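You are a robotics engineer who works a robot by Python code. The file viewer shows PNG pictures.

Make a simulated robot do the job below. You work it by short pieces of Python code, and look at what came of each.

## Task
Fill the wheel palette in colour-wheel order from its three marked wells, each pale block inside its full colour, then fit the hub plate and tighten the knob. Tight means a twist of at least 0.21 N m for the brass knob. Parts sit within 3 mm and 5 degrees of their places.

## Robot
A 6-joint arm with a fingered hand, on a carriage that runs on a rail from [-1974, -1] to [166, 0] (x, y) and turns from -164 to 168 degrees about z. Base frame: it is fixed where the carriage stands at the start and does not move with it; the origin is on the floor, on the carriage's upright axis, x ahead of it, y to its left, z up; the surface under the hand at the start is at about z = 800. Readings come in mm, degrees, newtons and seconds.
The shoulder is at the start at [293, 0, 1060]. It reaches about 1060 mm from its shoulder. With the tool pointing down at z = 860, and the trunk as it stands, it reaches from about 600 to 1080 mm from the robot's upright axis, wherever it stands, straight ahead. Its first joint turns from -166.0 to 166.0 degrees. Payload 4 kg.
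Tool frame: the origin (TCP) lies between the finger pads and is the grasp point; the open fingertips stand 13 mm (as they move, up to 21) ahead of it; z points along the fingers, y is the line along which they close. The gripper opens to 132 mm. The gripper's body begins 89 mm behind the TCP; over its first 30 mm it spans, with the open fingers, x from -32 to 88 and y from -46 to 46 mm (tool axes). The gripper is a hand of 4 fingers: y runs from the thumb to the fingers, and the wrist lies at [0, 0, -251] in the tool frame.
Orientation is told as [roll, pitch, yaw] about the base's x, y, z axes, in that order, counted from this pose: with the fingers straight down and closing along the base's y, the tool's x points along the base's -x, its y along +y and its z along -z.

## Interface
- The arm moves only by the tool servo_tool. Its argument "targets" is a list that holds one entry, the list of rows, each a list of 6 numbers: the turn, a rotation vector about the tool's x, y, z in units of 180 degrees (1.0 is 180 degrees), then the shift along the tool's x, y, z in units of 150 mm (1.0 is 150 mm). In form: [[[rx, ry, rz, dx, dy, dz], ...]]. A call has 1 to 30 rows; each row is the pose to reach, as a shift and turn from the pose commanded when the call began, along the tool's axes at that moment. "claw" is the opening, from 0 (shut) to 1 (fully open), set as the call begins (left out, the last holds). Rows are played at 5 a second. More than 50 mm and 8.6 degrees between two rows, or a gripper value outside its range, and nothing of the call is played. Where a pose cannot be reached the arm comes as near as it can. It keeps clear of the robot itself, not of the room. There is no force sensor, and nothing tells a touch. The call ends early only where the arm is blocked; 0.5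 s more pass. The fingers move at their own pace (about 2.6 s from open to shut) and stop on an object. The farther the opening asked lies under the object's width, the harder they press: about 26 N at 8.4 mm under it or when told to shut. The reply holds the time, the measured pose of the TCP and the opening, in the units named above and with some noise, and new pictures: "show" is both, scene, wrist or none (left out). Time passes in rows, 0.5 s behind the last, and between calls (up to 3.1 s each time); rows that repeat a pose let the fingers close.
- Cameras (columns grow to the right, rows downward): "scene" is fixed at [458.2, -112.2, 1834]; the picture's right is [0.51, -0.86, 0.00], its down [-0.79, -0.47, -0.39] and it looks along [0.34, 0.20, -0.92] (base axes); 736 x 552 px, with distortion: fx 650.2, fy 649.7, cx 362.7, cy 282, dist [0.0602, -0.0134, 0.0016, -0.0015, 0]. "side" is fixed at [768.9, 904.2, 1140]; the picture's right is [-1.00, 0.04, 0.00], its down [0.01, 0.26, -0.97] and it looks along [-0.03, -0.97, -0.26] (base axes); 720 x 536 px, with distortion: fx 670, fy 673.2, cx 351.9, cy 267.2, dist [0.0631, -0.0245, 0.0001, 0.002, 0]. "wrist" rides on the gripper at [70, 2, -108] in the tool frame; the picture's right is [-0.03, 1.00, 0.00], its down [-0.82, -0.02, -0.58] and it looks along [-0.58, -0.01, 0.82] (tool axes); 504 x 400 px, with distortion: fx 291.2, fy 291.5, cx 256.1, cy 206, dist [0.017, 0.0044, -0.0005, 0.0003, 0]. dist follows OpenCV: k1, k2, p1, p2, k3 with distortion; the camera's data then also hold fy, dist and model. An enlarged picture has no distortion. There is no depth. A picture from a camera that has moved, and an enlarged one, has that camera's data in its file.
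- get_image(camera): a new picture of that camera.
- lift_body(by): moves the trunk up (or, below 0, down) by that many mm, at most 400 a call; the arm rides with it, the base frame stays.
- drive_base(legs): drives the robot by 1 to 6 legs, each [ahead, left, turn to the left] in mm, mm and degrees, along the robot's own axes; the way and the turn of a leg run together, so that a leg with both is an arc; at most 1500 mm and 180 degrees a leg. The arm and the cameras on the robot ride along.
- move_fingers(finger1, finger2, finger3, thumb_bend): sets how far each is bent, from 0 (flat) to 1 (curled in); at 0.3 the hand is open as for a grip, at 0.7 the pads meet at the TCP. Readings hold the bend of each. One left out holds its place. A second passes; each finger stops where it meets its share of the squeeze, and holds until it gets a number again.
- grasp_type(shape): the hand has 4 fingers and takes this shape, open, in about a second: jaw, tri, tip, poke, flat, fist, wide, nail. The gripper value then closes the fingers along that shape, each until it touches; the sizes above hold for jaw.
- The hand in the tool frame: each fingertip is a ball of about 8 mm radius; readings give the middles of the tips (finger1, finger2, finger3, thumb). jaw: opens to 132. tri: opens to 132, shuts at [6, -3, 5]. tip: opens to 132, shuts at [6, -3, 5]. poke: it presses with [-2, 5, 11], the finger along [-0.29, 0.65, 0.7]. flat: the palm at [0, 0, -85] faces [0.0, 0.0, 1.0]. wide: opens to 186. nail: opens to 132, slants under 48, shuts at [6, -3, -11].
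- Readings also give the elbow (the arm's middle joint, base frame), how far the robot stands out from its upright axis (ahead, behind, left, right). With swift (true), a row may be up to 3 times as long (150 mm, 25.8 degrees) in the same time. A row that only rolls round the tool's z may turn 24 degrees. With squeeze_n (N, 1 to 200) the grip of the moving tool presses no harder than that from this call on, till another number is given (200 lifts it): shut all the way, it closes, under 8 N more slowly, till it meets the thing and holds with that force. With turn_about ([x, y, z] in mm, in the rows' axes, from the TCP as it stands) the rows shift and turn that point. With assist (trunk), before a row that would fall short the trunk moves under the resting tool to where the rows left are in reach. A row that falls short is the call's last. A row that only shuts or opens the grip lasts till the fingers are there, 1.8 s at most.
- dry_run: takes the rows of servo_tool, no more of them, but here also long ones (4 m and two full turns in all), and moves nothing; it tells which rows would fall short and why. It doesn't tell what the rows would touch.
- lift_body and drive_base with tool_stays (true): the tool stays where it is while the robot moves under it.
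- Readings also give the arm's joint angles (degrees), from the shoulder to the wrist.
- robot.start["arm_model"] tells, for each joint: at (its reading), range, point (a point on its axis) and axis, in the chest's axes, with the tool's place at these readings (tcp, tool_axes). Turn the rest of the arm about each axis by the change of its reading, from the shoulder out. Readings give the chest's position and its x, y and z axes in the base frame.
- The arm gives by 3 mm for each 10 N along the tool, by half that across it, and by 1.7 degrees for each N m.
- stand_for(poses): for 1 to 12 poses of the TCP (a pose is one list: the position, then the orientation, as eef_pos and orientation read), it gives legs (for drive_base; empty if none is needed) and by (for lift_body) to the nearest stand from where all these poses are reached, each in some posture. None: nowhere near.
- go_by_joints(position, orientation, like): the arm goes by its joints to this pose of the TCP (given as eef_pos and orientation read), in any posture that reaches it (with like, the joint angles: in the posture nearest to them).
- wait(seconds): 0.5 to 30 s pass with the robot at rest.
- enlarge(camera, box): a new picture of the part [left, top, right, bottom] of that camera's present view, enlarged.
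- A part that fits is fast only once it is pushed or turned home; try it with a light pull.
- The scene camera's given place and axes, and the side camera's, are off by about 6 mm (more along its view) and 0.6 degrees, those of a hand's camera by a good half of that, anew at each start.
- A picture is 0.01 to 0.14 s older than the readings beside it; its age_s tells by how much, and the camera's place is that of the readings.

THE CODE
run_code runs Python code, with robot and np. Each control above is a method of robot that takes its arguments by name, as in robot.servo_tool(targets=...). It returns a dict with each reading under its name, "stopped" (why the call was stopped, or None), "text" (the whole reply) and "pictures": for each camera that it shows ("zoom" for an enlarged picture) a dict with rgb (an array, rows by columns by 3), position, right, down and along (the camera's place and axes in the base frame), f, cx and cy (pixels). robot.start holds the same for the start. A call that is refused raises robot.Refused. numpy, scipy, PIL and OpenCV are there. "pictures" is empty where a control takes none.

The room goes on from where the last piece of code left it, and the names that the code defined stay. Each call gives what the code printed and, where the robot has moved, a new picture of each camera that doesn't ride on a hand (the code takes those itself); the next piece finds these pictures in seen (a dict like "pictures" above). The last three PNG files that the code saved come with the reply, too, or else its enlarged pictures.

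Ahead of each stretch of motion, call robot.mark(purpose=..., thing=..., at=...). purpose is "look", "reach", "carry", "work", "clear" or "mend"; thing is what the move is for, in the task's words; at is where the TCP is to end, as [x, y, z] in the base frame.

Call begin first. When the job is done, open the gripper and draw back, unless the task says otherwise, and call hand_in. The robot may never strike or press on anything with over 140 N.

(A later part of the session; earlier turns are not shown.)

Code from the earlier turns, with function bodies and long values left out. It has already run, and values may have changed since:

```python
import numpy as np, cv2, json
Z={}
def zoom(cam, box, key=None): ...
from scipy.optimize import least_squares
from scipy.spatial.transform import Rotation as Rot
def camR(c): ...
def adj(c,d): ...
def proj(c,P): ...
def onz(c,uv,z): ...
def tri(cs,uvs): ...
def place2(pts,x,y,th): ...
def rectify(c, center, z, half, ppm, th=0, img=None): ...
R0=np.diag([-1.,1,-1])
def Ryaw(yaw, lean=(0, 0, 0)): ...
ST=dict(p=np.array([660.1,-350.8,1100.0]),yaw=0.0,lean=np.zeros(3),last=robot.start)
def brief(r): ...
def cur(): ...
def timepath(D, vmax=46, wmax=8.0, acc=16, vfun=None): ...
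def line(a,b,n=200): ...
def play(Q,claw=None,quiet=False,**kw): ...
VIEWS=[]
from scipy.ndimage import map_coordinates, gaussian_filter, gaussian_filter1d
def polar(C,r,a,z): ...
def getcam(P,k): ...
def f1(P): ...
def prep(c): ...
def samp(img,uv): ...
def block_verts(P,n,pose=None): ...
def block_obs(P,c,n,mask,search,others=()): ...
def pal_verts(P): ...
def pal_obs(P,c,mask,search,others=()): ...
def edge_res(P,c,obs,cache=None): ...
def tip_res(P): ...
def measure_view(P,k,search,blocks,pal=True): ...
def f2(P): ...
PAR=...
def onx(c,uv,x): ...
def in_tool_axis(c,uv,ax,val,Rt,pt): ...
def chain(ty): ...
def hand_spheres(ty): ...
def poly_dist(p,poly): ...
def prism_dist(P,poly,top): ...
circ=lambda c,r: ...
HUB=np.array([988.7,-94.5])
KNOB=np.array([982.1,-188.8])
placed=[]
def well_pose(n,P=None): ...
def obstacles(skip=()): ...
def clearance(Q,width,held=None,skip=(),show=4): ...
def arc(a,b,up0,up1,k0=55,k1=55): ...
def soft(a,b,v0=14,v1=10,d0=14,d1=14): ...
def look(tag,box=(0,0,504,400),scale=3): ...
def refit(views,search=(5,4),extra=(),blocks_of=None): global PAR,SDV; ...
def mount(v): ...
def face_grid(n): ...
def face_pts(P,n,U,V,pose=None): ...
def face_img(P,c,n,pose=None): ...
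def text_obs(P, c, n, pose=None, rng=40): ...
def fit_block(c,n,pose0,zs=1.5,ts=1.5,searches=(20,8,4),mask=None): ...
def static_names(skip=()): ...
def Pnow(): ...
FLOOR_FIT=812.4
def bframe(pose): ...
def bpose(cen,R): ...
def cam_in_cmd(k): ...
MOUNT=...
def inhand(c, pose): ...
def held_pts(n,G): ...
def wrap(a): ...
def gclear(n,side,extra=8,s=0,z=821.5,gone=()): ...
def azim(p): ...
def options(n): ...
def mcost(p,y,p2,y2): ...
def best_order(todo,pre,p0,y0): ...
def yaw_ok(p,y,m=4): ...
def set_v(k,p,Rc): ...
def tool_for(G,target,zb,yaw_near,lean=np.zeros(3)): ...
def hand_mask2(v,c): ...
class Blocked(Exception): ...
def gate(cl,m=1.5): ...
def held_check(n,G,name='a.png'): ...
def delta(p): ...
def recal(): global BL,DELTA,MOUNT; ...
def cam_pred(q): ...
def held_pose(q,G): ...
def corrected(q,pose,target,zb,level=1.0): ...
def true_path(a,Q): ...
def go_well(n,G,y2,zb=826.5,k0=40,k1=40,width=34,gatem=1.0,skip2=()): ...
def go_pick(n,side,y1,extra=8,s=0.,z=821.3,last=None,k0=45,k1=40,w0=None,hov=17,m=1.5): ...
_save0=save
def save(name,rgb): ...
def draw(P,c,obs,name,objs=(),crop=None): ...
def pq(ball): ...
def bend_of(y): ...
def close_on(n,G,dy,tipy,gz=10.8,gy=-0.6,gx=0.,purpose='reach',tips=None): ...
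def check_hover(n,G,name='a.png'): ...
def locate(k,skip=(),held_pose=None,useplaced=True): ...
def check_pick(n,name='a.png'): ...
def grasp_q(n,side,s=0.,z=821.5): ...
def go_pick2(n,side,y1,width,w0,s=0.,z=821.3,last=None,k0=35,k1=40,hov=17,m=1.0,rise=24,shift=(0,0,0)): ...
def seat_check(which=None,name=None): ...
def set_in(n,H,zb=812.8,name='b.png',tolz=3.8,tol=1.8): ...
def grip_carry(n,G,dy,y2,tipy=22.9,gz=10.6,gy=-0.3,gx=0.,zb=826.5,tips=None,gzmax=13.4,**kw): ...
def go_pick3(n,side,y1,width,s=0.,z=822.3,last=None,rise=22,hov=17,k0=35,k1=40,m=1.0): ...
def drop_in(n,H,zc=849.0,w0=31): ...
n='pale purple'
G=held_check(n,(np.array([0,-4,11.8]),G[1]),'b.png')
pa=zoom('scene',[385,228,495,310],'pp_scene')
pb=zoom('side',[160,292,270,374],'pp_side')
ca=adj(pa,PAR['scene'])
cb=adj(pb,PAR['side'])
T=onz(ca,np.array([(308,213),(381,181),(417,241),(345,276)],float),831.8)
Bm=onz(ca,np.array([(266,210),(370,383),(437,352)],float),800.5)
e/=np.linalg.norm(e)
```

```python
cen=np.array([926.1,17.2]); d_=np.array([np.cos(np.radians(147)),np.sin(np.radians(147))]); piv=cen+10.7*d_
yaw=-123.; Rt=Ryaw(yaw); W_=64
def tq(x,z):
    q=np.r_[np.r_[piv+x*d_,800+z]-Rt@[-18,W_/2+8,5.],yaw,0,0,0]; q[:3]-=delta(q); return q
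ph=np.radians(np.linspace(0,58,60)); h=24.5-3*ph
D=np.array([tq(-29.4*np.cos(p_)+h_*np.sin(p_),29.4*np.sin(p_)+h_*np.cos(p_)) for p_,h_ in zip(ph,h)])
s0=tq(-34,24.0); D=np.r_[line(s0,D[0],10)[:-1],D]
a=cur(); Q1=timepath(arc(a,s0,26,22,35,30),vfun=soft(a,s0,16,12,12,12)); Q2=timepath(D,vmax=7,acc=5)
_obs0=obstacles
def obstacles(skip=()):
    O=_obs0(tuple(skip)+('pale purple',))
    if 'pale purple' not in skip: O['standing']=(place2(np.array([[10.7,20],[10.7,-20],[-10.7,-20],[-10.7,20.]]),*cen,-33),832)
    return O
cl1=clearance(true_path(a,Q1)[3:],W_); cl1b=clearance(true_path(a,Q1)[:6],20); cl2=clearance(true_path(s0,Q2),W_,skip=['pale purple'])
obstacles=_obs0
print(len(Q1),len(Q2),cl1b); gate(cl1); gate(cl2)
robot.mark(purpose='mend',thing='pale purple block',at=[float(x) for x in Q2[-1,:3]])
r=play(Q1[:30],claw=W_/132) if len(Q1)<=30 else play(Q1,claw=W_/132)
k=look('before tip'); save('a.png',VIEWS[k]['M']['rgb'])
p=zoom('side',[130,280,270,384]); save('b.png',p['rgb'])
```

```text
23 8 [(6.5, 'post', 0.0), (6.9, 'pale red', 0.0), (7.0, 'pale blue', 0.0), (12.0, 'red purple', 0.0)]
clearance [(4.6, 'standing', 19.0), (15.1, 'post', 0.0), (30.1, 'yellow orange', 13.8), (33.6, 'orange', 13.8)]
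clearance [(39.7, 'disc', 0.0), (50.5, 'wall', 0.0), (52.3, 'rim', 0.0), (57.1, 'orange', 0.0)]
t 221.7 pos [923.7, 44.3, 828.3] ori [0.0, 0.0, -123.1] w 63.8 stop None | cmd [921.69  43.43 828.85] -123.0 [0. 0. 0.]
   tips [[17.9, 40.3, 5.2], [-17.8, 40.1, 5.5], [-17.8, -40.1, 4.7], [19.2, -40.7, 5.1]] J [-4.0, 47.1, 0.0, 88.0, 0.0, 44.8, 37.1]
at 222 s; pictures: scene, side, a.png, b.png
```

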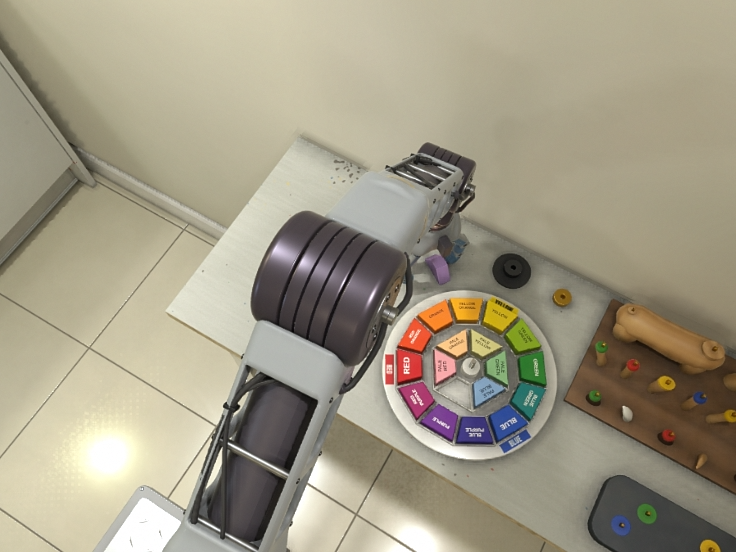

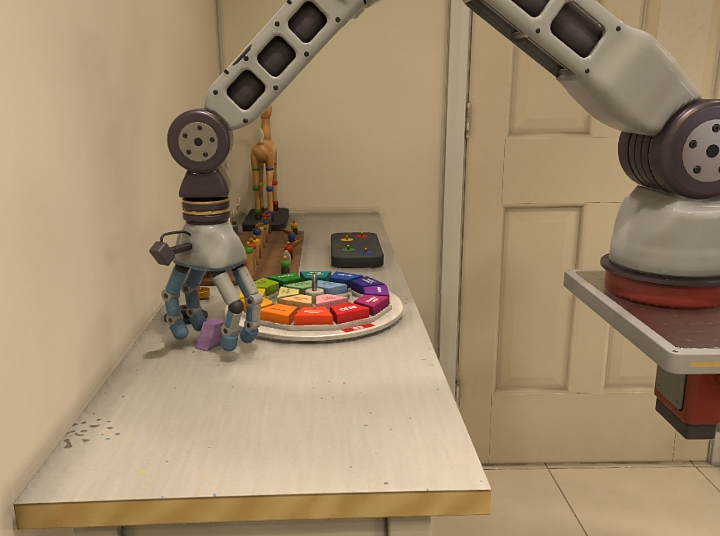

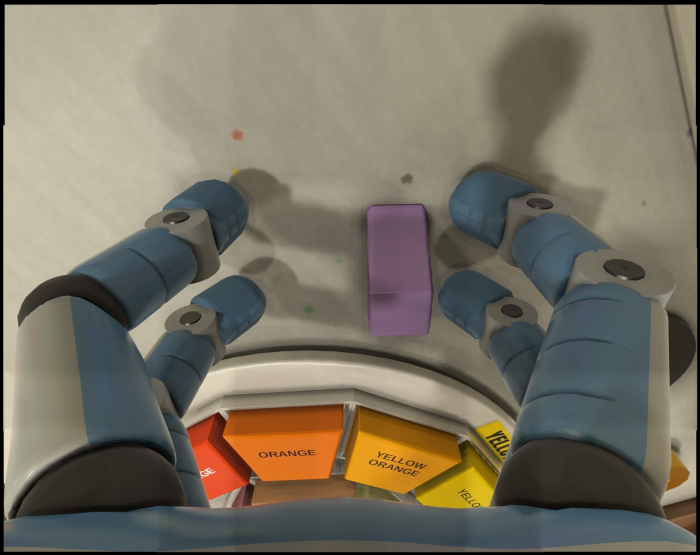

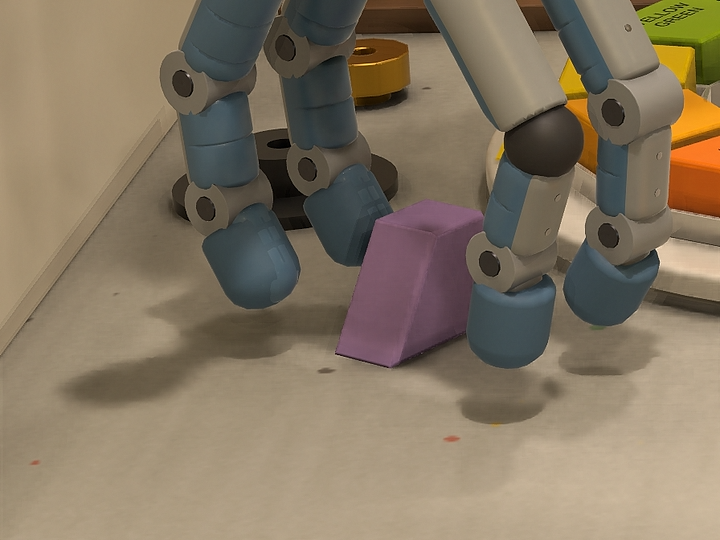

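```python
r=play(Q2)
k=look('after tip'); save('a.png',VIEWS[k]['M']['rgb'])
```

```text
t 223.8 pos [891.4, 62.8, 840.9] ori [0.0, 0.0, -123.1] w 63.8 stop None | cmd [890.82  63.34 841.11] -123.0 [0. 0. 0.]
   tips [[17.9, 40.3, 5.2], [-17.8, 40.1, 5.5], [-17.8, -40.1, 4.7], [19.2, -40.7, 5.1]] J [-6.0, 43.1, 0.0, 94.4, 0.0, 42.4, 39.1]
at 224 s; pictures: scene, side, a.png
```

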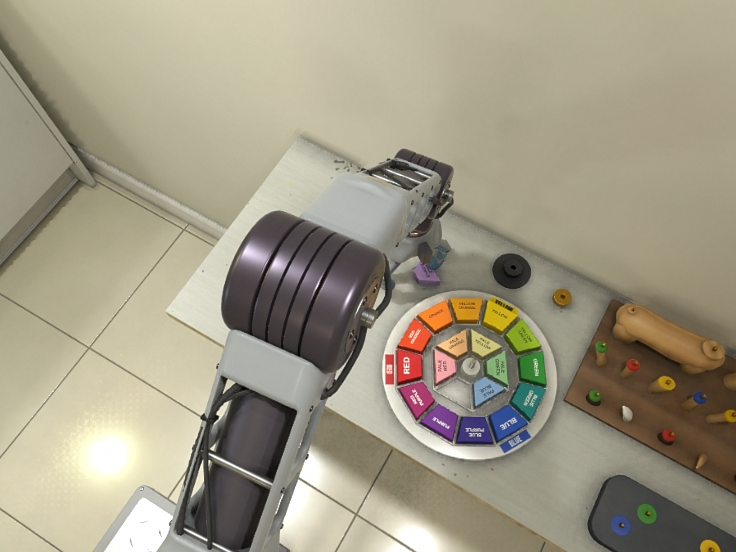

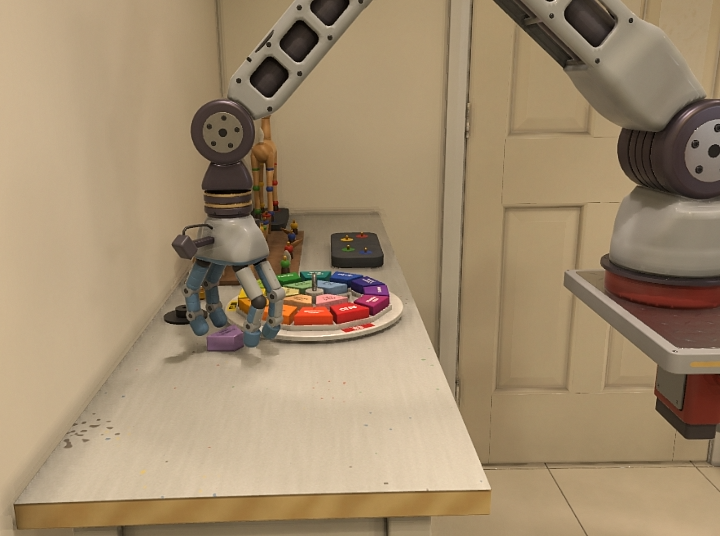

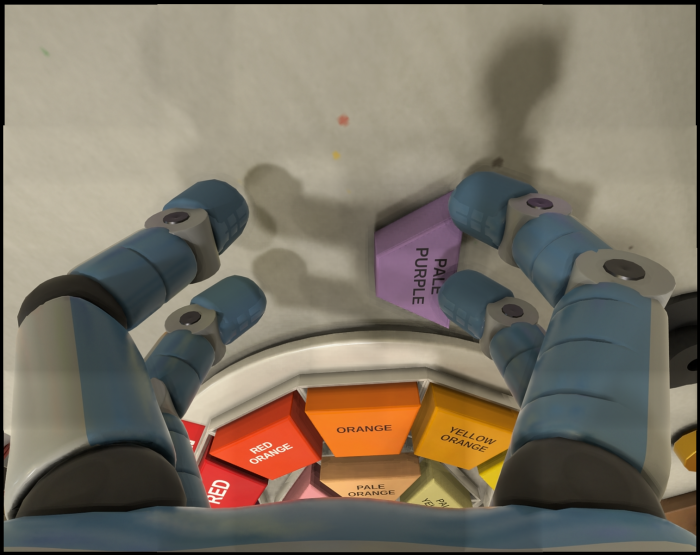

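```python
n='pale purple'; PAR[n]=np.r_[piv+16*d_,-33.]
c,li=locate(k,[n],np.r_[PAR[n],PAR['zt'][0]]); print(li['fix'],li['n'])
pose,inf=fit_block(c,n,np.r_[PAR[n],PAR['zt'][0]],zs=0.5,ts=0.2,mask=c['bad']|hand_mask2(VIEWS[k],c)); print(pose,PAR[n],inf['med'],[t[2] for t in inf['tx']])
PAR[n]=pose[:3].copy(); G=inhand(c,pose); h=bpose(G[0]*[-1,1,-1],R0@G[1]); dy=wrap(2*(h[2]-90))/2; print(G[0],dy)
a=cur(); g=a.copy(); g[3]+=dy; g[:3]+=Ryaw(a[3])@G[0]-Ryaw(g[3])@[0,-4.6,10.8]
up=g.copy(); up[2]+=19
Q=timepath(np.r_[line(a,up,100)[:-1],line(up,g,50)],vmax=22,acc=10,vfun=lambda D:np.where(np.linalg.norm(D[:,:2]-g[:2],axis=1)<4,8,99))
gate(clearance(true_path(a,Q),46),1.0)
robot.mark(purpose='mend',thing='pale purple block',at=[float(x) for x in g[:3]])
r=play(Q,claw=46/132)
G,dy=check_pick(n,None)
assert abs(G[0][0])<2.5 and abs(G[0][1]+4.6)<3 and abs(G[0][2]-10.8)<1.8
r=robot.move_fingers(finger1=bend_of(11),finger2=bend_of(11),finger3=bend_of(11),thumb_bend=bend_of(11)); ST['last']=r; brief(r); print(r['bend'])
G=held_check(n,G,'b.png')
```

```text
[ 0.26  0.15 -0.31  0.01 -0.03  0.02] 0
[902.71  32.   -33.4  799.16   0.16  -0.1 ] [903.71  31.74 -33.  ] 0.44383228199314 [0.9508237242698669, 0.9042625427246094]
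[-18.66  25.42  31.5 ] -0.4244018982595321
clearance [(5.5, 'pale purple', 5.8), (19.8, 'disc', 7.0), (33.5, 'rim', 6.0), (38.1, 'orange', 7.0)]
t 225.6 pos [905.9, 32.6, 820.7] ori [0.0, -0.1, -123.1] w 45.4 stop None | cmd [905.82  31.3  820.41] -123.42 [0. 0. 0.]
   tips [[17.6, 30.7, 4.7], [-17.8, 30.4, 4.7], [-17.4, -30.4, 5.1], [17.9, -31.1, 5.5]] J [-3.0, 46.1, 0.0, 92.0, 0.1, 41.8, 36.1]
cam fix [ 0.27  0.87 -0.28  0.05  0.01  0.02] n 0 False | block [ 0.7  -0.37 -0.63  0.22] in tool [ 0.46 -3.48  9.67] yaw -0.61 [0.95, 0.94]
t 226.8 pos [906.6, 33.0, 820.9] ori [0.1, 0.0, -123.1] w 15.7 stop None | cmd [905.82  31.3  820.41] -123.42 [0. 0. 0.]
   tips [[18.4, 19.2, 8.0], [-18.3, 19.3, 6.5], [-17.8, -17.4, 8.0], [18.5, -12.0, 5.6]] J [-3.0, 46.1, 0.0, 92.1, 0.1, 41.8, 36.1]
[0.62, 0.63, 0.64, 0.69]
in hand [-1.18 -2.78 10.24] yaw -0.82 tilt [1.06 1.67] [0.94, 0.92] 0.47
at 227 s; pictures: scene, side, b.png
```

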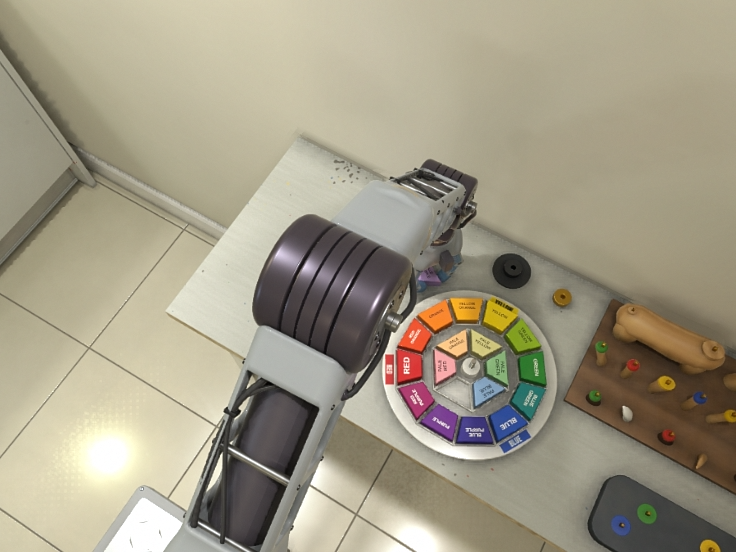

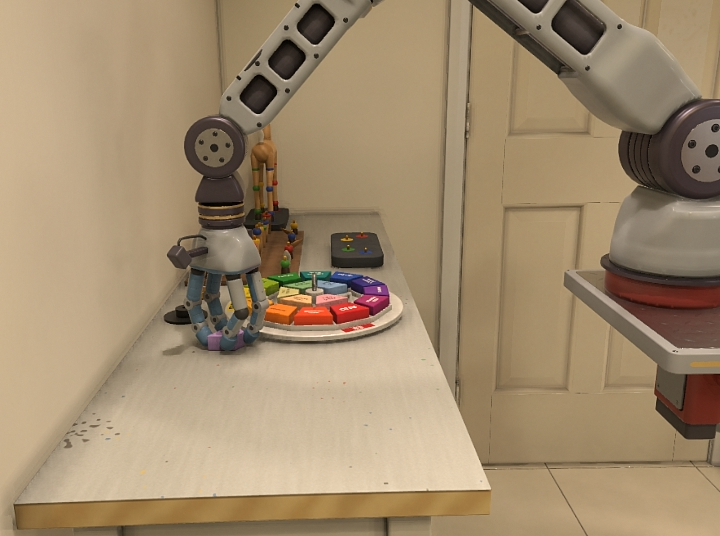

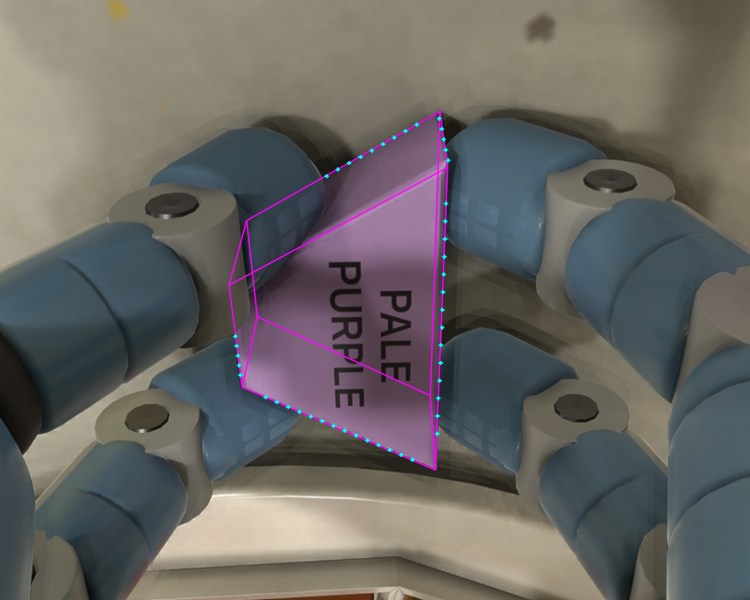

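```python
r=go_well(n,G,-269,width=20,zb=834)
H=check_hover(n,G)
```

```text
clearance [(7.3, 'post', 18.2), (9.8, 'pale blue', 21.0), (9.8, 'pale red', 21.0), (12.1, 'orange', 3.5)]
clearance [(5.8, 'post', 1.0), (7.1, 'pale blue', 1.0), (7.6, 'pale red', 1.0), (10.4, 'pedestal', 1.0)]
t 231.8 pos [748.3, -109.3, 853.6] ori [0.0, -0.3, 90.6] w 15.0 stop None | cmd [ 746.93 -110.94  853.8 ] -269.27 [0. 0. 0.]
   tips [[19.0, 20.5, 8.0], [-18.0, 18.9, 8.2], [-18.8, -17.1, 8.7], [19.2, -9.8, 5.1]] J [13.6, 29.4, 0.0, 120.2, 0.4, 30.4, 165.3]
slip in hand [-0.09  0.49  0.02] text [0.94, 0.91] med 0.27 | cam fix [-0.34  1.57  0.01  0.01 -0.05  0.04] n 53 med 0.29
block [ 749.38 -109.33  179.96  834.01   -3.62   -1.44] ERR [-0.77  1.68  0.05]
at 232 s; pictures: scene, side, a.png
```

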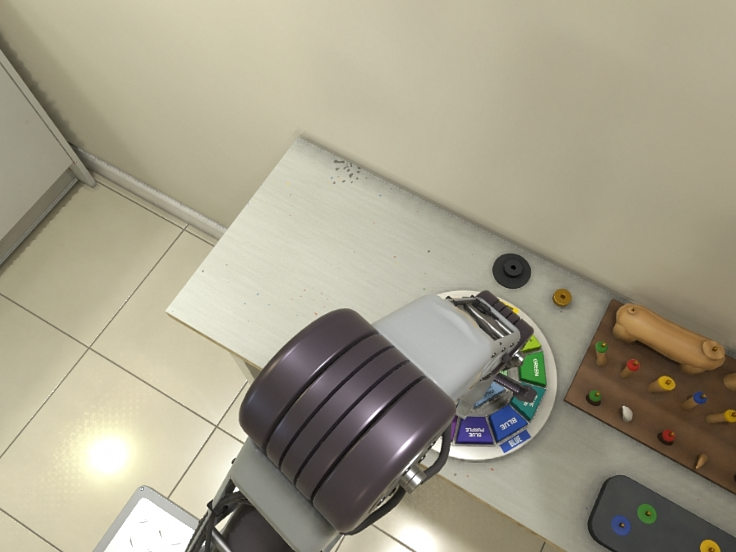

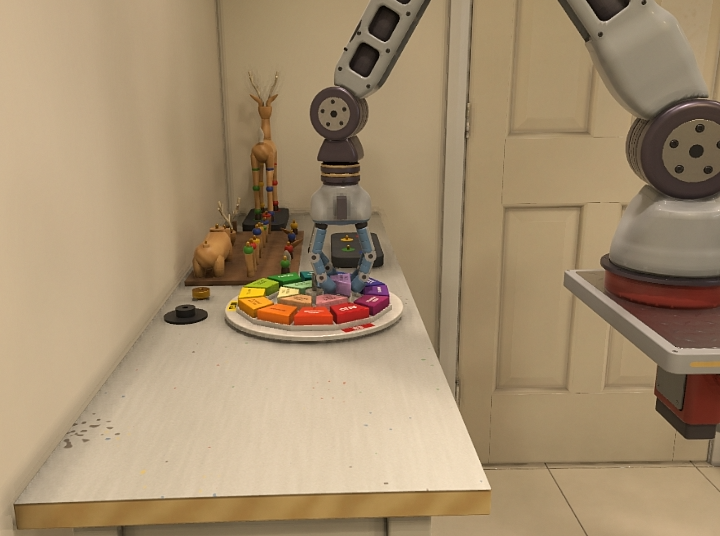

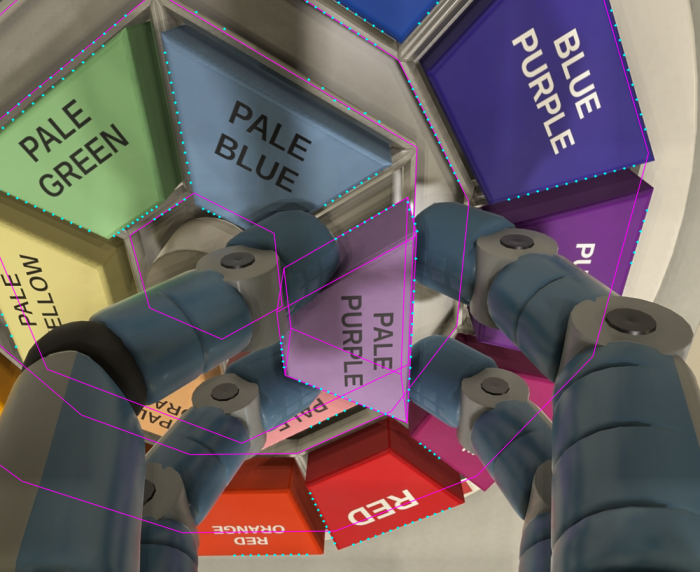

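```python
d=drop_in(n,H,zc=849.3,w0=33)
p=zoom('side',[262,250,392,347]); save('b.png',p['rgb'])
```

```text
t 232.5 pos [748.6, -111.8, 850.6] ori [-0.1, -0.4, 90.9] w 16.2 stop None | cmd [ 747.7  -112.62  849.3 ] -269.32 [0. 0. 0.]
   tips [[18.1, 18.7, 7.8], [-18.0, 18.9, 8.2], [-18.2, -15.8, 7.2], [19.4, -12.1, 6.4]] J [14.0, 30.0, 0.0, 120.0, 0.8, 30.0, 164.6]
slip in hand [ 0.16 -0.93  0.39] text [0.94, 0.92] med 0.38 | cam fix [-0.47  0.89  0.7   0.22 -0.13  0.14] n 50 med 0.21
block [ 750.97 -111.39 -178.81  830.09   -1.99   -0.95] ERR [ 0.82 -0.37  1.28]
t 234.2 pos [749.0, -111.0, 848.3] ori [0.0, -0.1, 90.8] w 33.4 stop None | cmd [ 747.7  -112.62  849.3 ] -269.32 [0. 0. 0.]
   tips [[18.1, 24.7, 4.5], [-18.6, 25.0, 5.0], [-18.2, -25.7, 5.1], [18.6, -25.6, 4.9]] J [13.9, 30.2, 0.0, 120.0, 0.4, 29.9, 165.0]
after release [-0.71  0.73  0.32  0.25 -1.72  2.14] 2
at 234 s; pictures: scene, side, a.png, b.png
```

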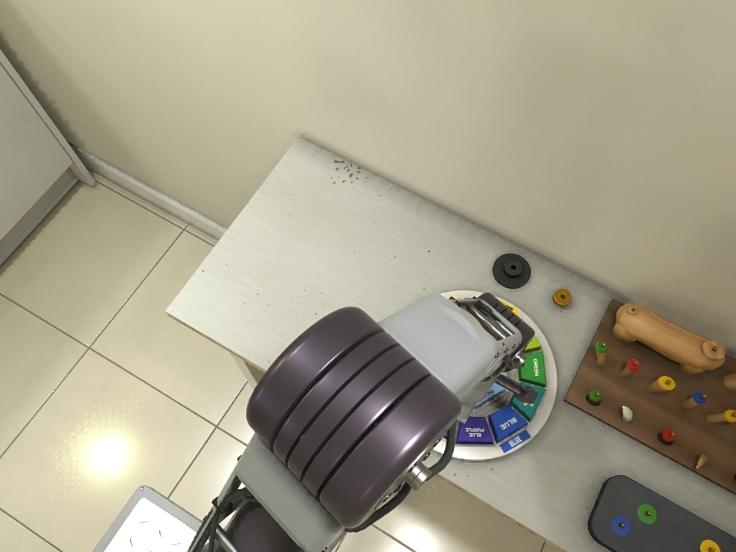

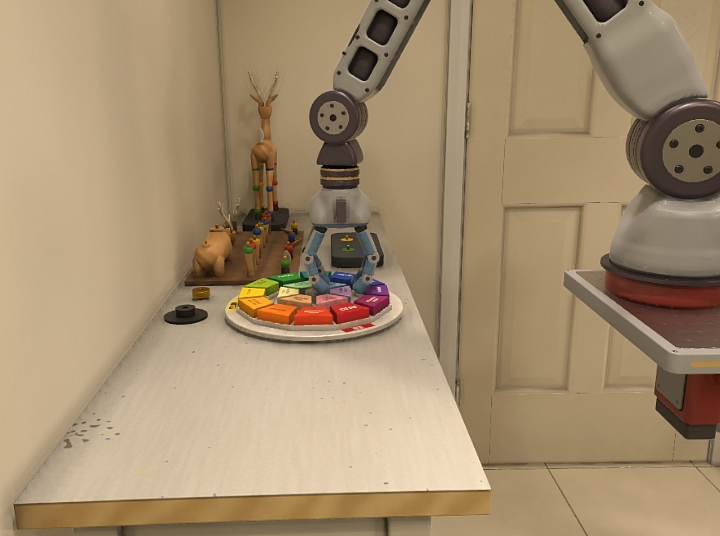

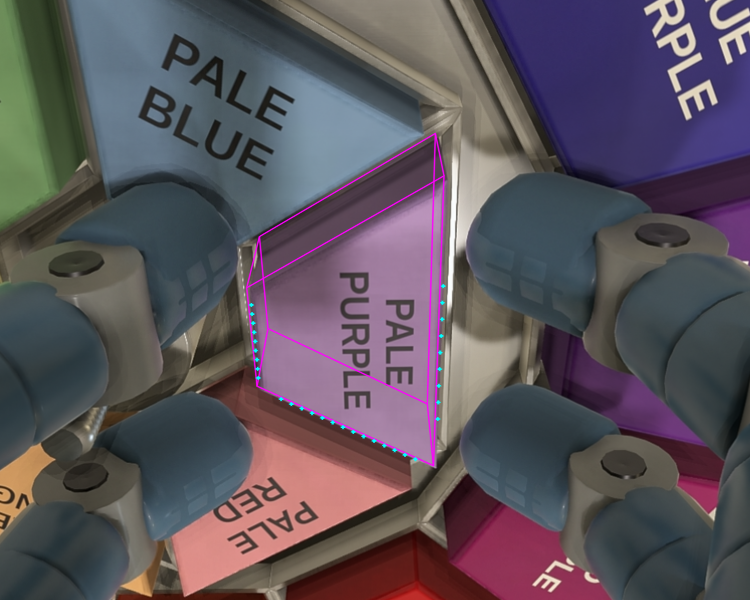

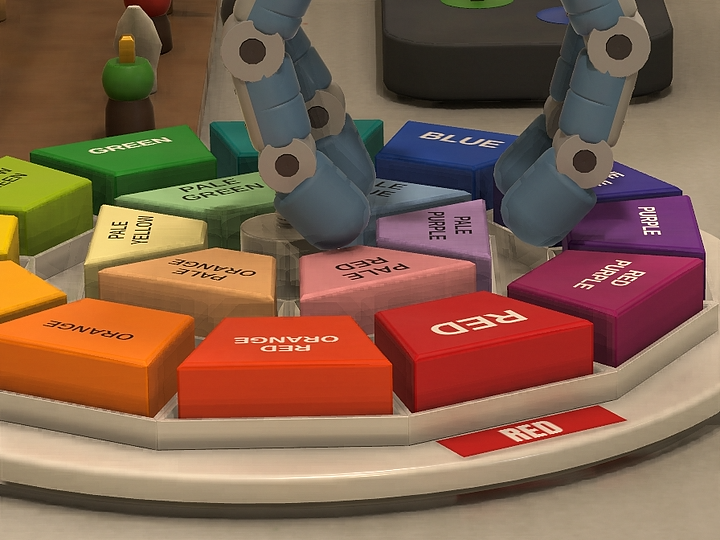

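```python
ha=zoom('scene',[470,238,590,328],'hubS'); hb=zoom('side',[150,265,260,347],'hubD')
ca=adj(ha,PAR['scene']); cb=adj(hb,PAR['side'])
def ring(c,r,z,N=90): return polar(c,r,np.arange(N)*360/N,z)
def fit_ring(c,cen,r,z,sign,search=6,amin=0,amax=360):
    prep(c); L=c['lab'][...,0]; pts=[]
    for it in range(3):
        pts=[]
        for a in np.arange(amin,amax,5):
            rr=r+np.linspace(-1,1,41)*search/(3+2*it); uv=proj(c,polar(cen,rr,np.full(41,a),z)); v=samp(L,uv[None])[0]; g=np.gradient(v)*sign if sign else np.abs(np.gradient(v)); j=np.argmax(g[2:-2])+2
            pts.append(polar(cen,rr[j],a,z)[:2])
        pts=np.array(pts); s=least_squares(lambda x:np.linalg.norm(pts-x[:2],axis=1)-x[2],[*cen[:2],r],loss='cauchy',f_scale=0.2); cen=s.x[:2]; r=s.x[2]
    return s.x,np.median(np.abs(s.fun))
print('flange',fit_ring(ca,HUB,33,803.5,1,amin=-80,amax=80)); print('flange near',fit_ring(ca,HUB,33,800.3,1,amin=100,amax=260))
print('boss top',fit_ring(ca,HUB,15,816,0)); print('hole',fit_ring(ca,HUB,4.6,816,1,3)); print('knob hole',fit_ring(ca,KNOB,4.3,816,0,3))
im=cv2.resize(hb['rgb'][40:400,60:420],None,fx=2,fy=2,interpolation=cv2.INTER_CUBIC); _save0('a.png',im)
print({k_:hb[k_] for k_ in ('f','cx','cy')})
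im=rectify(ca,KNOB,816,22,14); _save0('b.png',im)
# thread pitch from the early side zoom
c=adj(Z['post_side'],PAR['side']); zz=np.arange(834,863,0.05); prof=samp(prep(c)['lab'][...,0],proj(c,np.c_[np.full(len(zz),789.8),np.full(len(zz),-107.2),zz])[None])[0]
pr=prof[60:500]-gaussian_filter1d(prof,30)[60:500]; F=np.abs(np.fft.rfft(pr*np.hanning(len(pr)),16384)); fr=np.fft.rfftfreq(16384,0.05); print('pitch',1/fr[np.argmax(F*(fr>0.3))])
```

```text
flange (array([988.54, -94.66,  32.91]), np.float64(0.048694842615155665))
flange near (array([988.35, -94.62,  32.85]), np.float64(0.02539409120059588))
boss top (array([988.4 , -94.61,  14.94]), np.float64(0.049260178679938704))
hole (array([988.51, -94.6 ,   4.58]), np.float64(0.06591949278285902))
knob hole (array([ 981.52, -188.52,    4.32]), np.float64(0.04811865999035492))
{'f': 4409.0, 'cx': 1323.8, 'cy': 16.4}
pitch 1.2468797564687977
at 234 s; pictures: a.png, b.png
```

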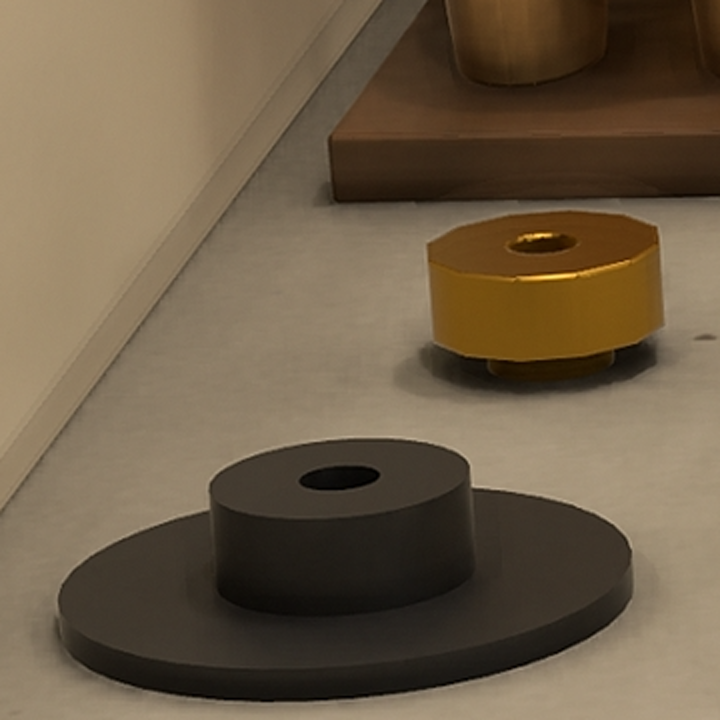

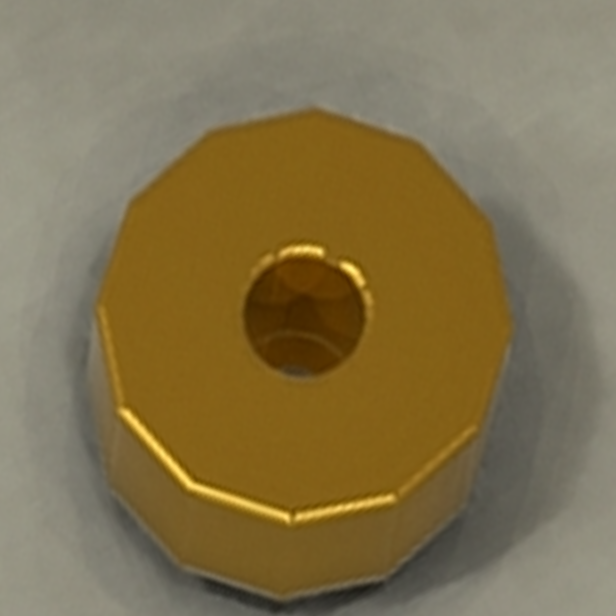

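```python
HUB=np.array([988.45,-94.62]); KNOB=np.array([981.5,-188.5])
_hs0=hand_spheres
def hand_spheres(ty):
    S=_hs0(ty); S[S[:,0]==-56,0]=-53; return S
for yw in (0,-15,-25,-35):
    print(yw,[clearance([np.r_[HUB-[o,0],817.8,yw,0,0,0]],30,skip=['hub'])[:1] for o in (0,3)])
a=cur(); gt=np.r_[HUB-[3,0],817.8,-22,0,0,0]; g=gt.copy(); g[:3]-=delta(g); g[2]+=15
u=np.linspace(0,1,300)[:,None]
D=arc(a,g,28,4,40,45)
# finish most of the turn before nearing the wall
f=np.clip((D[:,3]-a[3])/(g[3]-a[3]),0,1); D[:,:2]=a[:2]+(g[:2]-a[:2])*(f**1.5)[:,None]
Q=timepath(D,vfun=soft(a,g,16,14,12,10),wmax=8.4); print(len(Q)); cl=clearance(true_path(a,Q)[2:],32); gate(cl)
robot.mark(purpose='reach',thing='hub plate',at=[float(x) for x in gt[:3]])
r=play(Q,claw=32/132) if False else play(Q)
k=look('at hub'); save('a.png',VIEWS[k]['M']['rgb'])
```

```text
0 [[(-0.5, 'wall', 0.0)], [(2.5, 'wall', 0.0)]]
-15 [[(-1.7, 'wall', 0.0)], [(1.3, 'wall', 0.0)]]
-25 [[(-0.6, 'wall', 0.0)], [(2.4, 'wall', 0.0)]]
-35 [[(-0.8, 'wall', 0.0)], [(2.2, 'wall', 0.0)]]
34
clearance [(1.9, 'wall', 32.0), (9.2, 'hubboss', 32.0), (14.6, 'post', 0.0), (15.8, 'hubflange', 32.0)]
t 242.2 pos [985.2, -92.4, 832.2] ori [-0.1, 0.0, -22.0] w 33.1 stop None | cmd [985.81 -92.7  832.65] -22.0 [0. 0. 0.]
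   tips [[18.1, 24.7, 4.5], [-18.6, 25.0, 5.0], [-17.7, -24.7, 5.3], [18.6, -25.6, 4.9]] J [7.5, 55.0, 0.0, 70.5, 0.0, 54.5, -75.5]
at 242 s; pictures: scene, side, a.png
```

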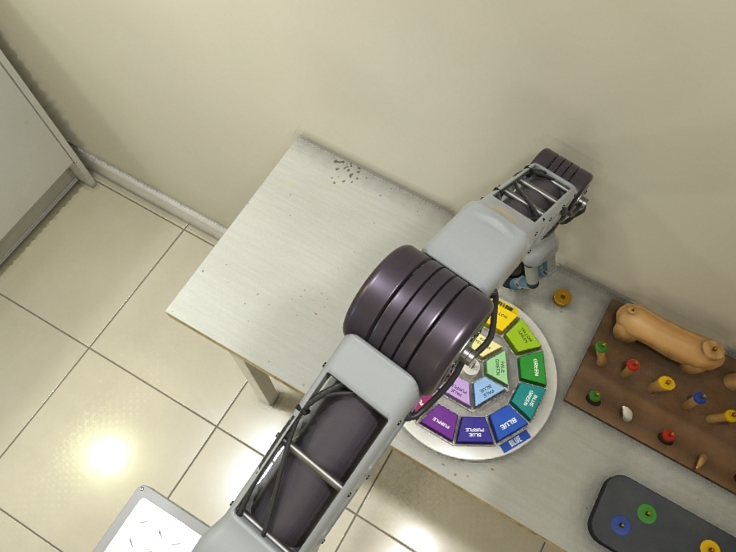

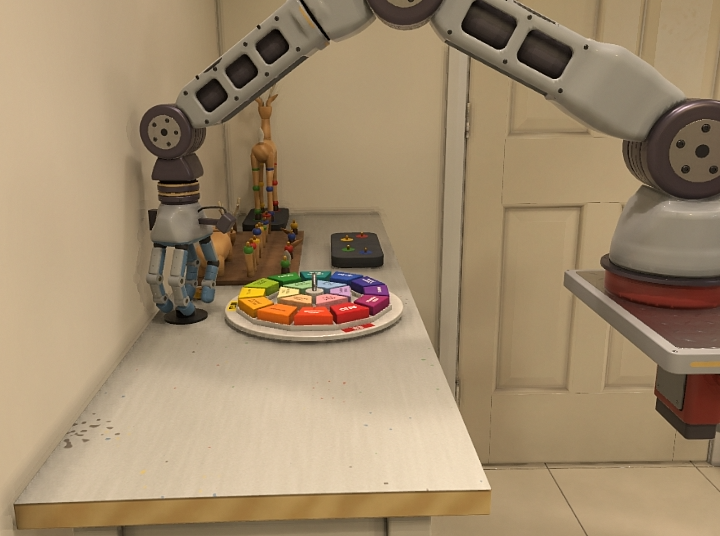

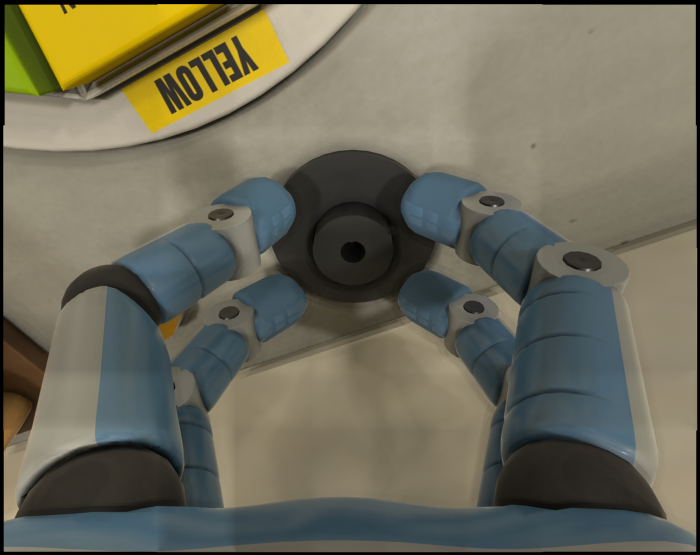

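```python
def rpts(pose,r,h,ang):
    R=Rot.from_rotvec(np.radians([pose[3],pose[4],0])).as_matrix(); a=np.radians(ang)
    return pose[:3]+np.stack([r*np.cos(a),r*np.sin(a),np.full_like(a,h)],-1)@R.T
def ring_obs(c,pose,r,h,ang,mask,search,sigfun,thr):
    ang=np.asarray(ang,float); p=proj(c,rpts(pose,r,h,ang)); t=proj(c,rpts(pose,r,h,ang+1))-p; t/=np.linalg.norm(t,axis=1)[:,None]
    nr=np.c_[-t[:,1],t[:,0]]; nr*=np.sign(((proj(c,rpts(pose,r+1,h,ang))-p)*nr).sum(1))[:,None]
    s=np.arange(-search-3,search+3.01,0.5); Gd=p[:,None]+s[None,:,None]*nr[:,None]; ok=samp(mask,Gd).max(1)==0
    v=sigfun(samp(c['lab'],Gd)); g=v[:,4:]-v[:,:-4]; sc=s[2:-2]
    if thr<0: g=np.abs(g)
    out=[]
    for i in np.where(ok)[0]:
        j=3+np.argmax((g[i]*np.exp(-0.5*(sc/(1.2*search))**2))[3:-3])
        if g[i,j]<abs(thr) or j<=3 or j>=len(sc)-4: continue
        w_=np.clip(g[i,j-3:j+4]-0.3*g[i,j],0,None); out.append((r,h,ang[i],*(p[i]+nr[i]*(w_@sc[j-3:j+4])/w_.sum()),*nr[i]))
    return np.array(out).reshape(-1,7)
def ring_res(c,pose,O):
    R=Rot.from_rotvec(np.radians([pose[3],pose[4],0])).as_matrix(); a=np.radians(O[:,2])
    p=proj(c,pose[:3]+np.c_[O[:,0]*np.cos(a),O[:,0]*np.sin(a),O[:,1]]@R.T); return ((p-O[:,3:5])*O[:,5:7]).sum(1)
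def facing(c,pose,r,h,ang):
    P_=rpts(pose,r,h,ang); nn=rpts(pose,r+1,h,ang)-P_; v=c['position']-P_; return (nn*v).sum(1)/np.linalg.norm(v,axis=1)
Lch=lambda lab:lab[...,0]
def hub_obs(c,pose,mask,s_):
    A=np.arange(0,360,4.); f=facing(c,pose,32.9,2,A); fb=facing(c,pose,15,10,A)
    sg=lambda lab:lab[...,0]+0.7*np.hypot(lab[...,1],lab[...,2])
    return np.concatenate([ring_obs(c,pose,32.9,4,A[f<-0.05],mask,s_,sg,3),ring_obs(c,pose,32.9,0,A[f>0.05],mask,s_,sg,3),
        ring_obs(c,pose,4.58,16,A[::3],c['bad'],min(s_,12),Lch,1.5),ring_obs(c,pose,14.95,16,A,mask,min(s_,6),Lch,-0.8)])
def fit_round(c,k,pose0,obsfun,ts=0.3,zs=1.5,searches=(18,8,4),name=None,grow=True):
    prep(c); mask=c['bad']|hand_mask2(VIEWS[k],c) if grow else c['bad']; pose=np.array(pose0,float)
    for s_ in searches:
        O=obsfun(c,pose,mask,s_)
        s=least_squares(lambda x:np.r_[ring_res(c,x,O)/1.0,(x[:2]-pose0[:2])/8,(x[2]-pose0[2])/zs,(x[3:]-pose0[3:])/ts],pose,loss='cauchy'); pose=s.x
    if name:
        im=c['rgb'].copy()
        for o in O: cv2.circle(im,(int(o[3]*16),int(o[4]*16)),20,(0,255,255),-1,cv2.LINE_AA,4)
        for r_,h_ in {(o[0],o[1]) for o in O}: cv2.polylines(im,[(proj(c,rpts(pose,r_,h_,np.arange(0,360,3.)))*16).astype(np.int32)],True,(255,0,255),1,cv2.LINE_AA,4)
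        save(name,im[250:800,400:1130])
    return pose,len(O),float(np.median(np.abs(ring_res(c,pose,O))))
def to_tool(c,p): return MOUNT[0]+MOUNT[1].T@camR(c)@(np.array(p)-c['position'])
set_v(k,*cam_pred(cur())); c=getcam(PAR,k)
hp,nn_,med=fit_round(c,k,np.r_[HUB,800.,0,0],hub_obs,name='a.png'); print(hp,nn_,med,'in tool',to_tool(c,hp[:3]))
_=seat_check(['pale purple','pale green','pale blue','blue','pale yellow'])
```

```text
[989.41 -95.5  799.83  -0.02  -0.1 ] 165 0.14324076824553786 in tool [-4.    0.67 32.96]
pale purple    dx -0.8 dy 1.0 yaw -0.3 dz 0.5 tilt 2.1 2.4  (text 2,0)
pale green     dx -1.1 dy 0.5 yaw 0.1 dz 2.4 tilt 6.9 4.3  (text 2,0)
pale blue      dx -0.3 dy 0.6 yaw -0.2 dz -0.0 tilt 0.1 0.4  (text 2,2)
blue           dx -0.4 dy 0.0 yaw -0.1 dz -0.2 tilt 0.1 0.6  (text 2,2)
pale yellow    dx -0.2 dy 0.4 yaw -0.9 dz -0.0 tilt 0.5 0.9  (text 1,0)
at 242 s; pictures: a.png
```

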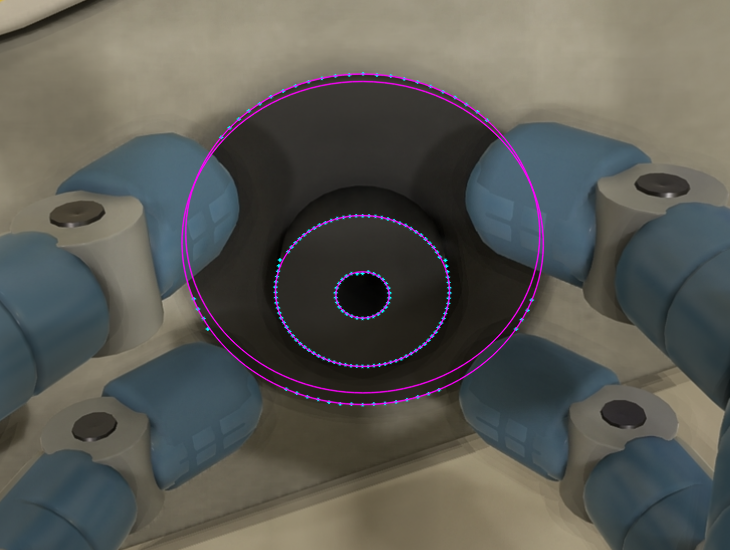

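```python
print(cur())
```

```text
[985.81 -92.7  832.65 -22.     0.     0.     0.  ]
at 242 s; pictures: none, as the robot has not moved
```

```python
ps=robot.get_image(camera='side')['pictures']['side']; pc=robot.get_image(camera='scene')['pictures']['scene']
cs=adj(ps,PAR['side']); cc=adj(pc,PAR['scene'])
u=proj(cs,np.array([790.08,-111.08,834.])); v=proj(cc,np.array([790.08,-111.08,834.])); print(u,v)
z1=zoom('side',[int(u[0]-60),int(u[1]-45),int(u[0]+60),int(u[1]+45)]); z2=zoom('scene',[int(v[0]-62),int(v[1]-46),int(v[0]+62),int(v[1]+46)])
save('a.png',z1['rgb']); save('b.png',z2['rgb']); save('c.png',VIEWS[k]['M']['rgb'])
print(z1['rgb'].shape)
```

```text
[314.23 290.27] [471.09 366.17]
(540, 720, 3)
at 242 s; pictures: a.png, b.png, c.png
```

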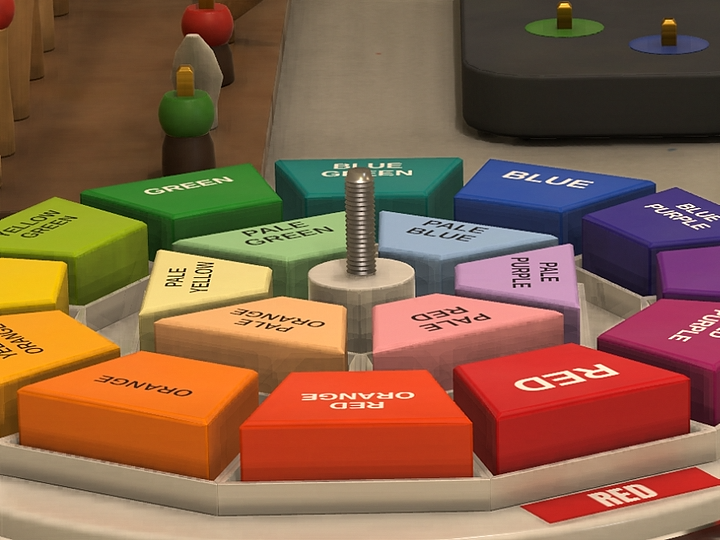

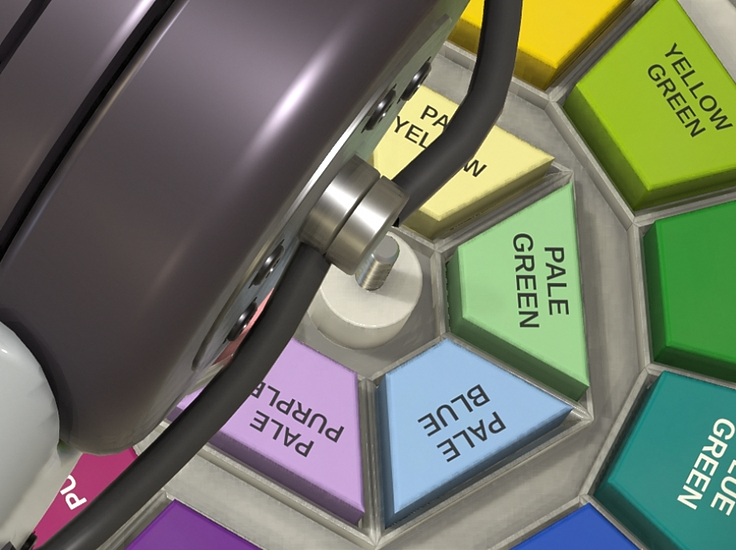

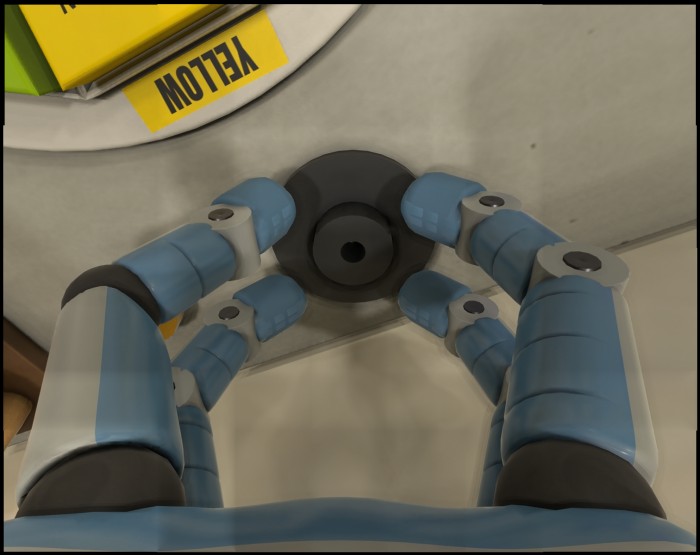

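```python
P=Pnow()
for z_,key,nm in ((z1,'side','a.png'),(z2,'scene','b.png')):
    c=adj(z_,PAR[key]); im=z_['rgb'].copy()
    for nn in placed:
        V=block_verts(P,nn,np.r_[well_pose(nn),FLOOR_FIT,0,0])
        cv2.polylines(im,[(proj(c,V[:4])*16).astype(np.int32)],True,(0,0,0),1,cv2.LINE_AA,4)
    save(nm,im)
_=seat_check(['pale green','pale yellow','pale blue'])
```

```text
pale green     dx -1.0 dy 0.3 yaw -0.0 dz 1.9 tilt 6.0 4.8  (text 2,0)
pale yellow    dx -0.2 dy 0.4 yaw -0.8 dz 0.1 tilt 0.6 1.0  (text 1,0)
pale blue      dx -0.4 dy 0.6 yaw -0.1 dz 0.0 tilt 0.1 0.3  (text 2,2)
at 242 s; pictures: a.png, b.png
```

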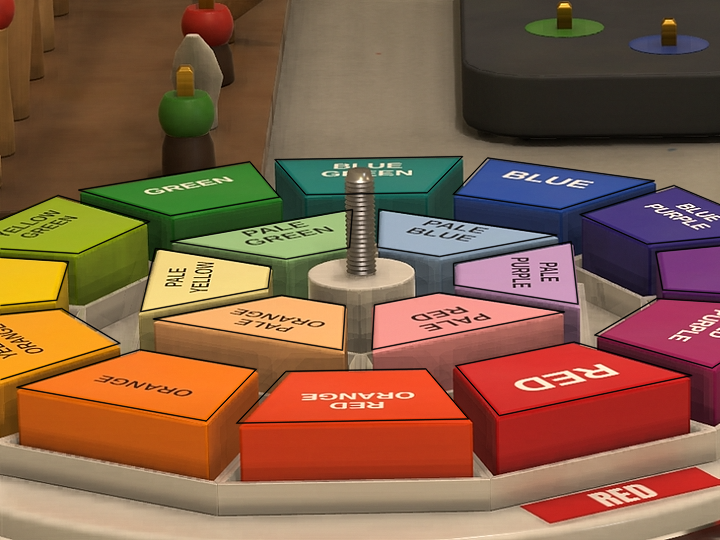

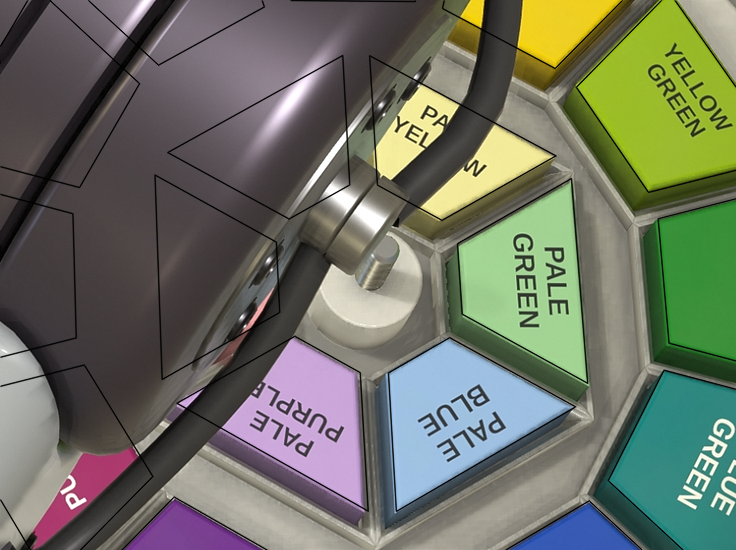

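```python
a=cur(); R=Ryaw(a[3],a[4:7])
for off in (0,1,2,3,4):
    for ln in (0,2,3):
        t=np.r_[np.array(HUB[:2])+R[:2,0]*off,817.8,-22,0,-ln,0]
        print(off,ln,clearance([t],33,skip=['hub'],show=2))
```

```text
0 0 [(-1.1, 'wall', 0.0), (26.7, 'disc', 0.0)]
0 2 [(3.0, 'wall', 0.0), (25.8, 'disc', 0.0)]
0 3 [(5.0, 'wall', 0.0), (25.4, 'disc', 0.0)]
1 0 [(-0.2, 'wall', 0.0), (25.8, 'disc', 0.0)]
1 2 [(3.9, 'wall', 0.0), (24.9, 'disc', 0.0)]
1 3 [(5.9, 'wall', 0.0), (24.5, 'disc', 0.0)]
2 0 [(0.8, 'wall', 0.0), (25.0, 'disc', 0.0)]
2 2 [(4.8, 'wall', 0.0), (24.1, 'disc', 0.0)]
2 3 [(6.9, 'wall', 0.0), (23.7, 'disc', 0.0)]
3 0 [(1.7, 'wall', 0.0), (24.0, 'disc', 0.0)]
3 2 [(5.7, 'wall', 0.0), (23.2, 'disc', 0.0)]
3 3 [(7.8, 'wall', 0.0), (22.8, 'disc', 0.0)]
4 0 [(2.6, 'wall', 0.0), (23.1, 'disc', 0.0)]
4 2 [(6.7, 'wall', 0.0), (22.4, 'disc', 0.0)]
4 3 [(8.7, 'wall', 0.0), (22.0, 'disc', 0.0)]
at 242 s; pictures: none, as the robot has not moved
```

```python
a=cur(); R=Ryaw(a[3],a[4:7])
t=a.copy(); t[:3]+=R@np.array([-3.8,1.0,14.6]); t[4:7]=[0,-2,0]
Q=timepath(line(a,t,40),vmax=10,acc=8)
print(Q)
gate(clearance(true_path(a,Q),33,skip=['hub']),1.5)
robot.mark(purpose='reach',thing='hub plate',at=[float(x) for x in t[:3]])
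r=play(Q)
k=look('hub down'); set_v(k,*cam_pred(cur())); c=getcam(PAR,k)
pose,n,med=fit_round(c,k,np.array([HUB[0],HUB[1],800,0,0.]),hub_obs,name='a.png')
print(pose,n,med,'in tool',to_tool(c,pose[:3]),to_tool(c,pose[:3]+[0,0,13.3]))
```

```text
[[986.68 -92.81 829.37 -22.     0.    -0.45   0.  ]
 [988.83 -93.08 821.32 -22.     0.    -1.55   0.  ]
 [989.7  -93.19 818.05 -22.     0.    -2.     0.  ]]
clearance [(1.9, 'wall', 0.0), (26.8, 'disc', 3.0), (27.8, 'knob', 3.0), (37.3, 'rim', 2.8)]
t 243.0 pos [990.3, -92.7, 818.9] ori [0.6, -1.7, -22.1] w 33.4 stop None | cmd [989.7  -93.19 818.05] -22.0 [ 0. -2.  0.]
   tips [[18.1, 24.7, 4.5], [-18.6, 25.0, 5.0], [-17.7, -24.7, 5.3], [18.6, -24.0, 5.2]] J [7.6, 55.5, 0.0, 71.8, 0.3, 50.8, -75.7]
[989.42 -95.57 798.17  -0.01  -0.17] 158 0.17203081024964018 in tool [ 0.41 -0.64 20.01] [-0.02 -0.47  6.72]
at 243 s; pictures: scene, side, a.png
```

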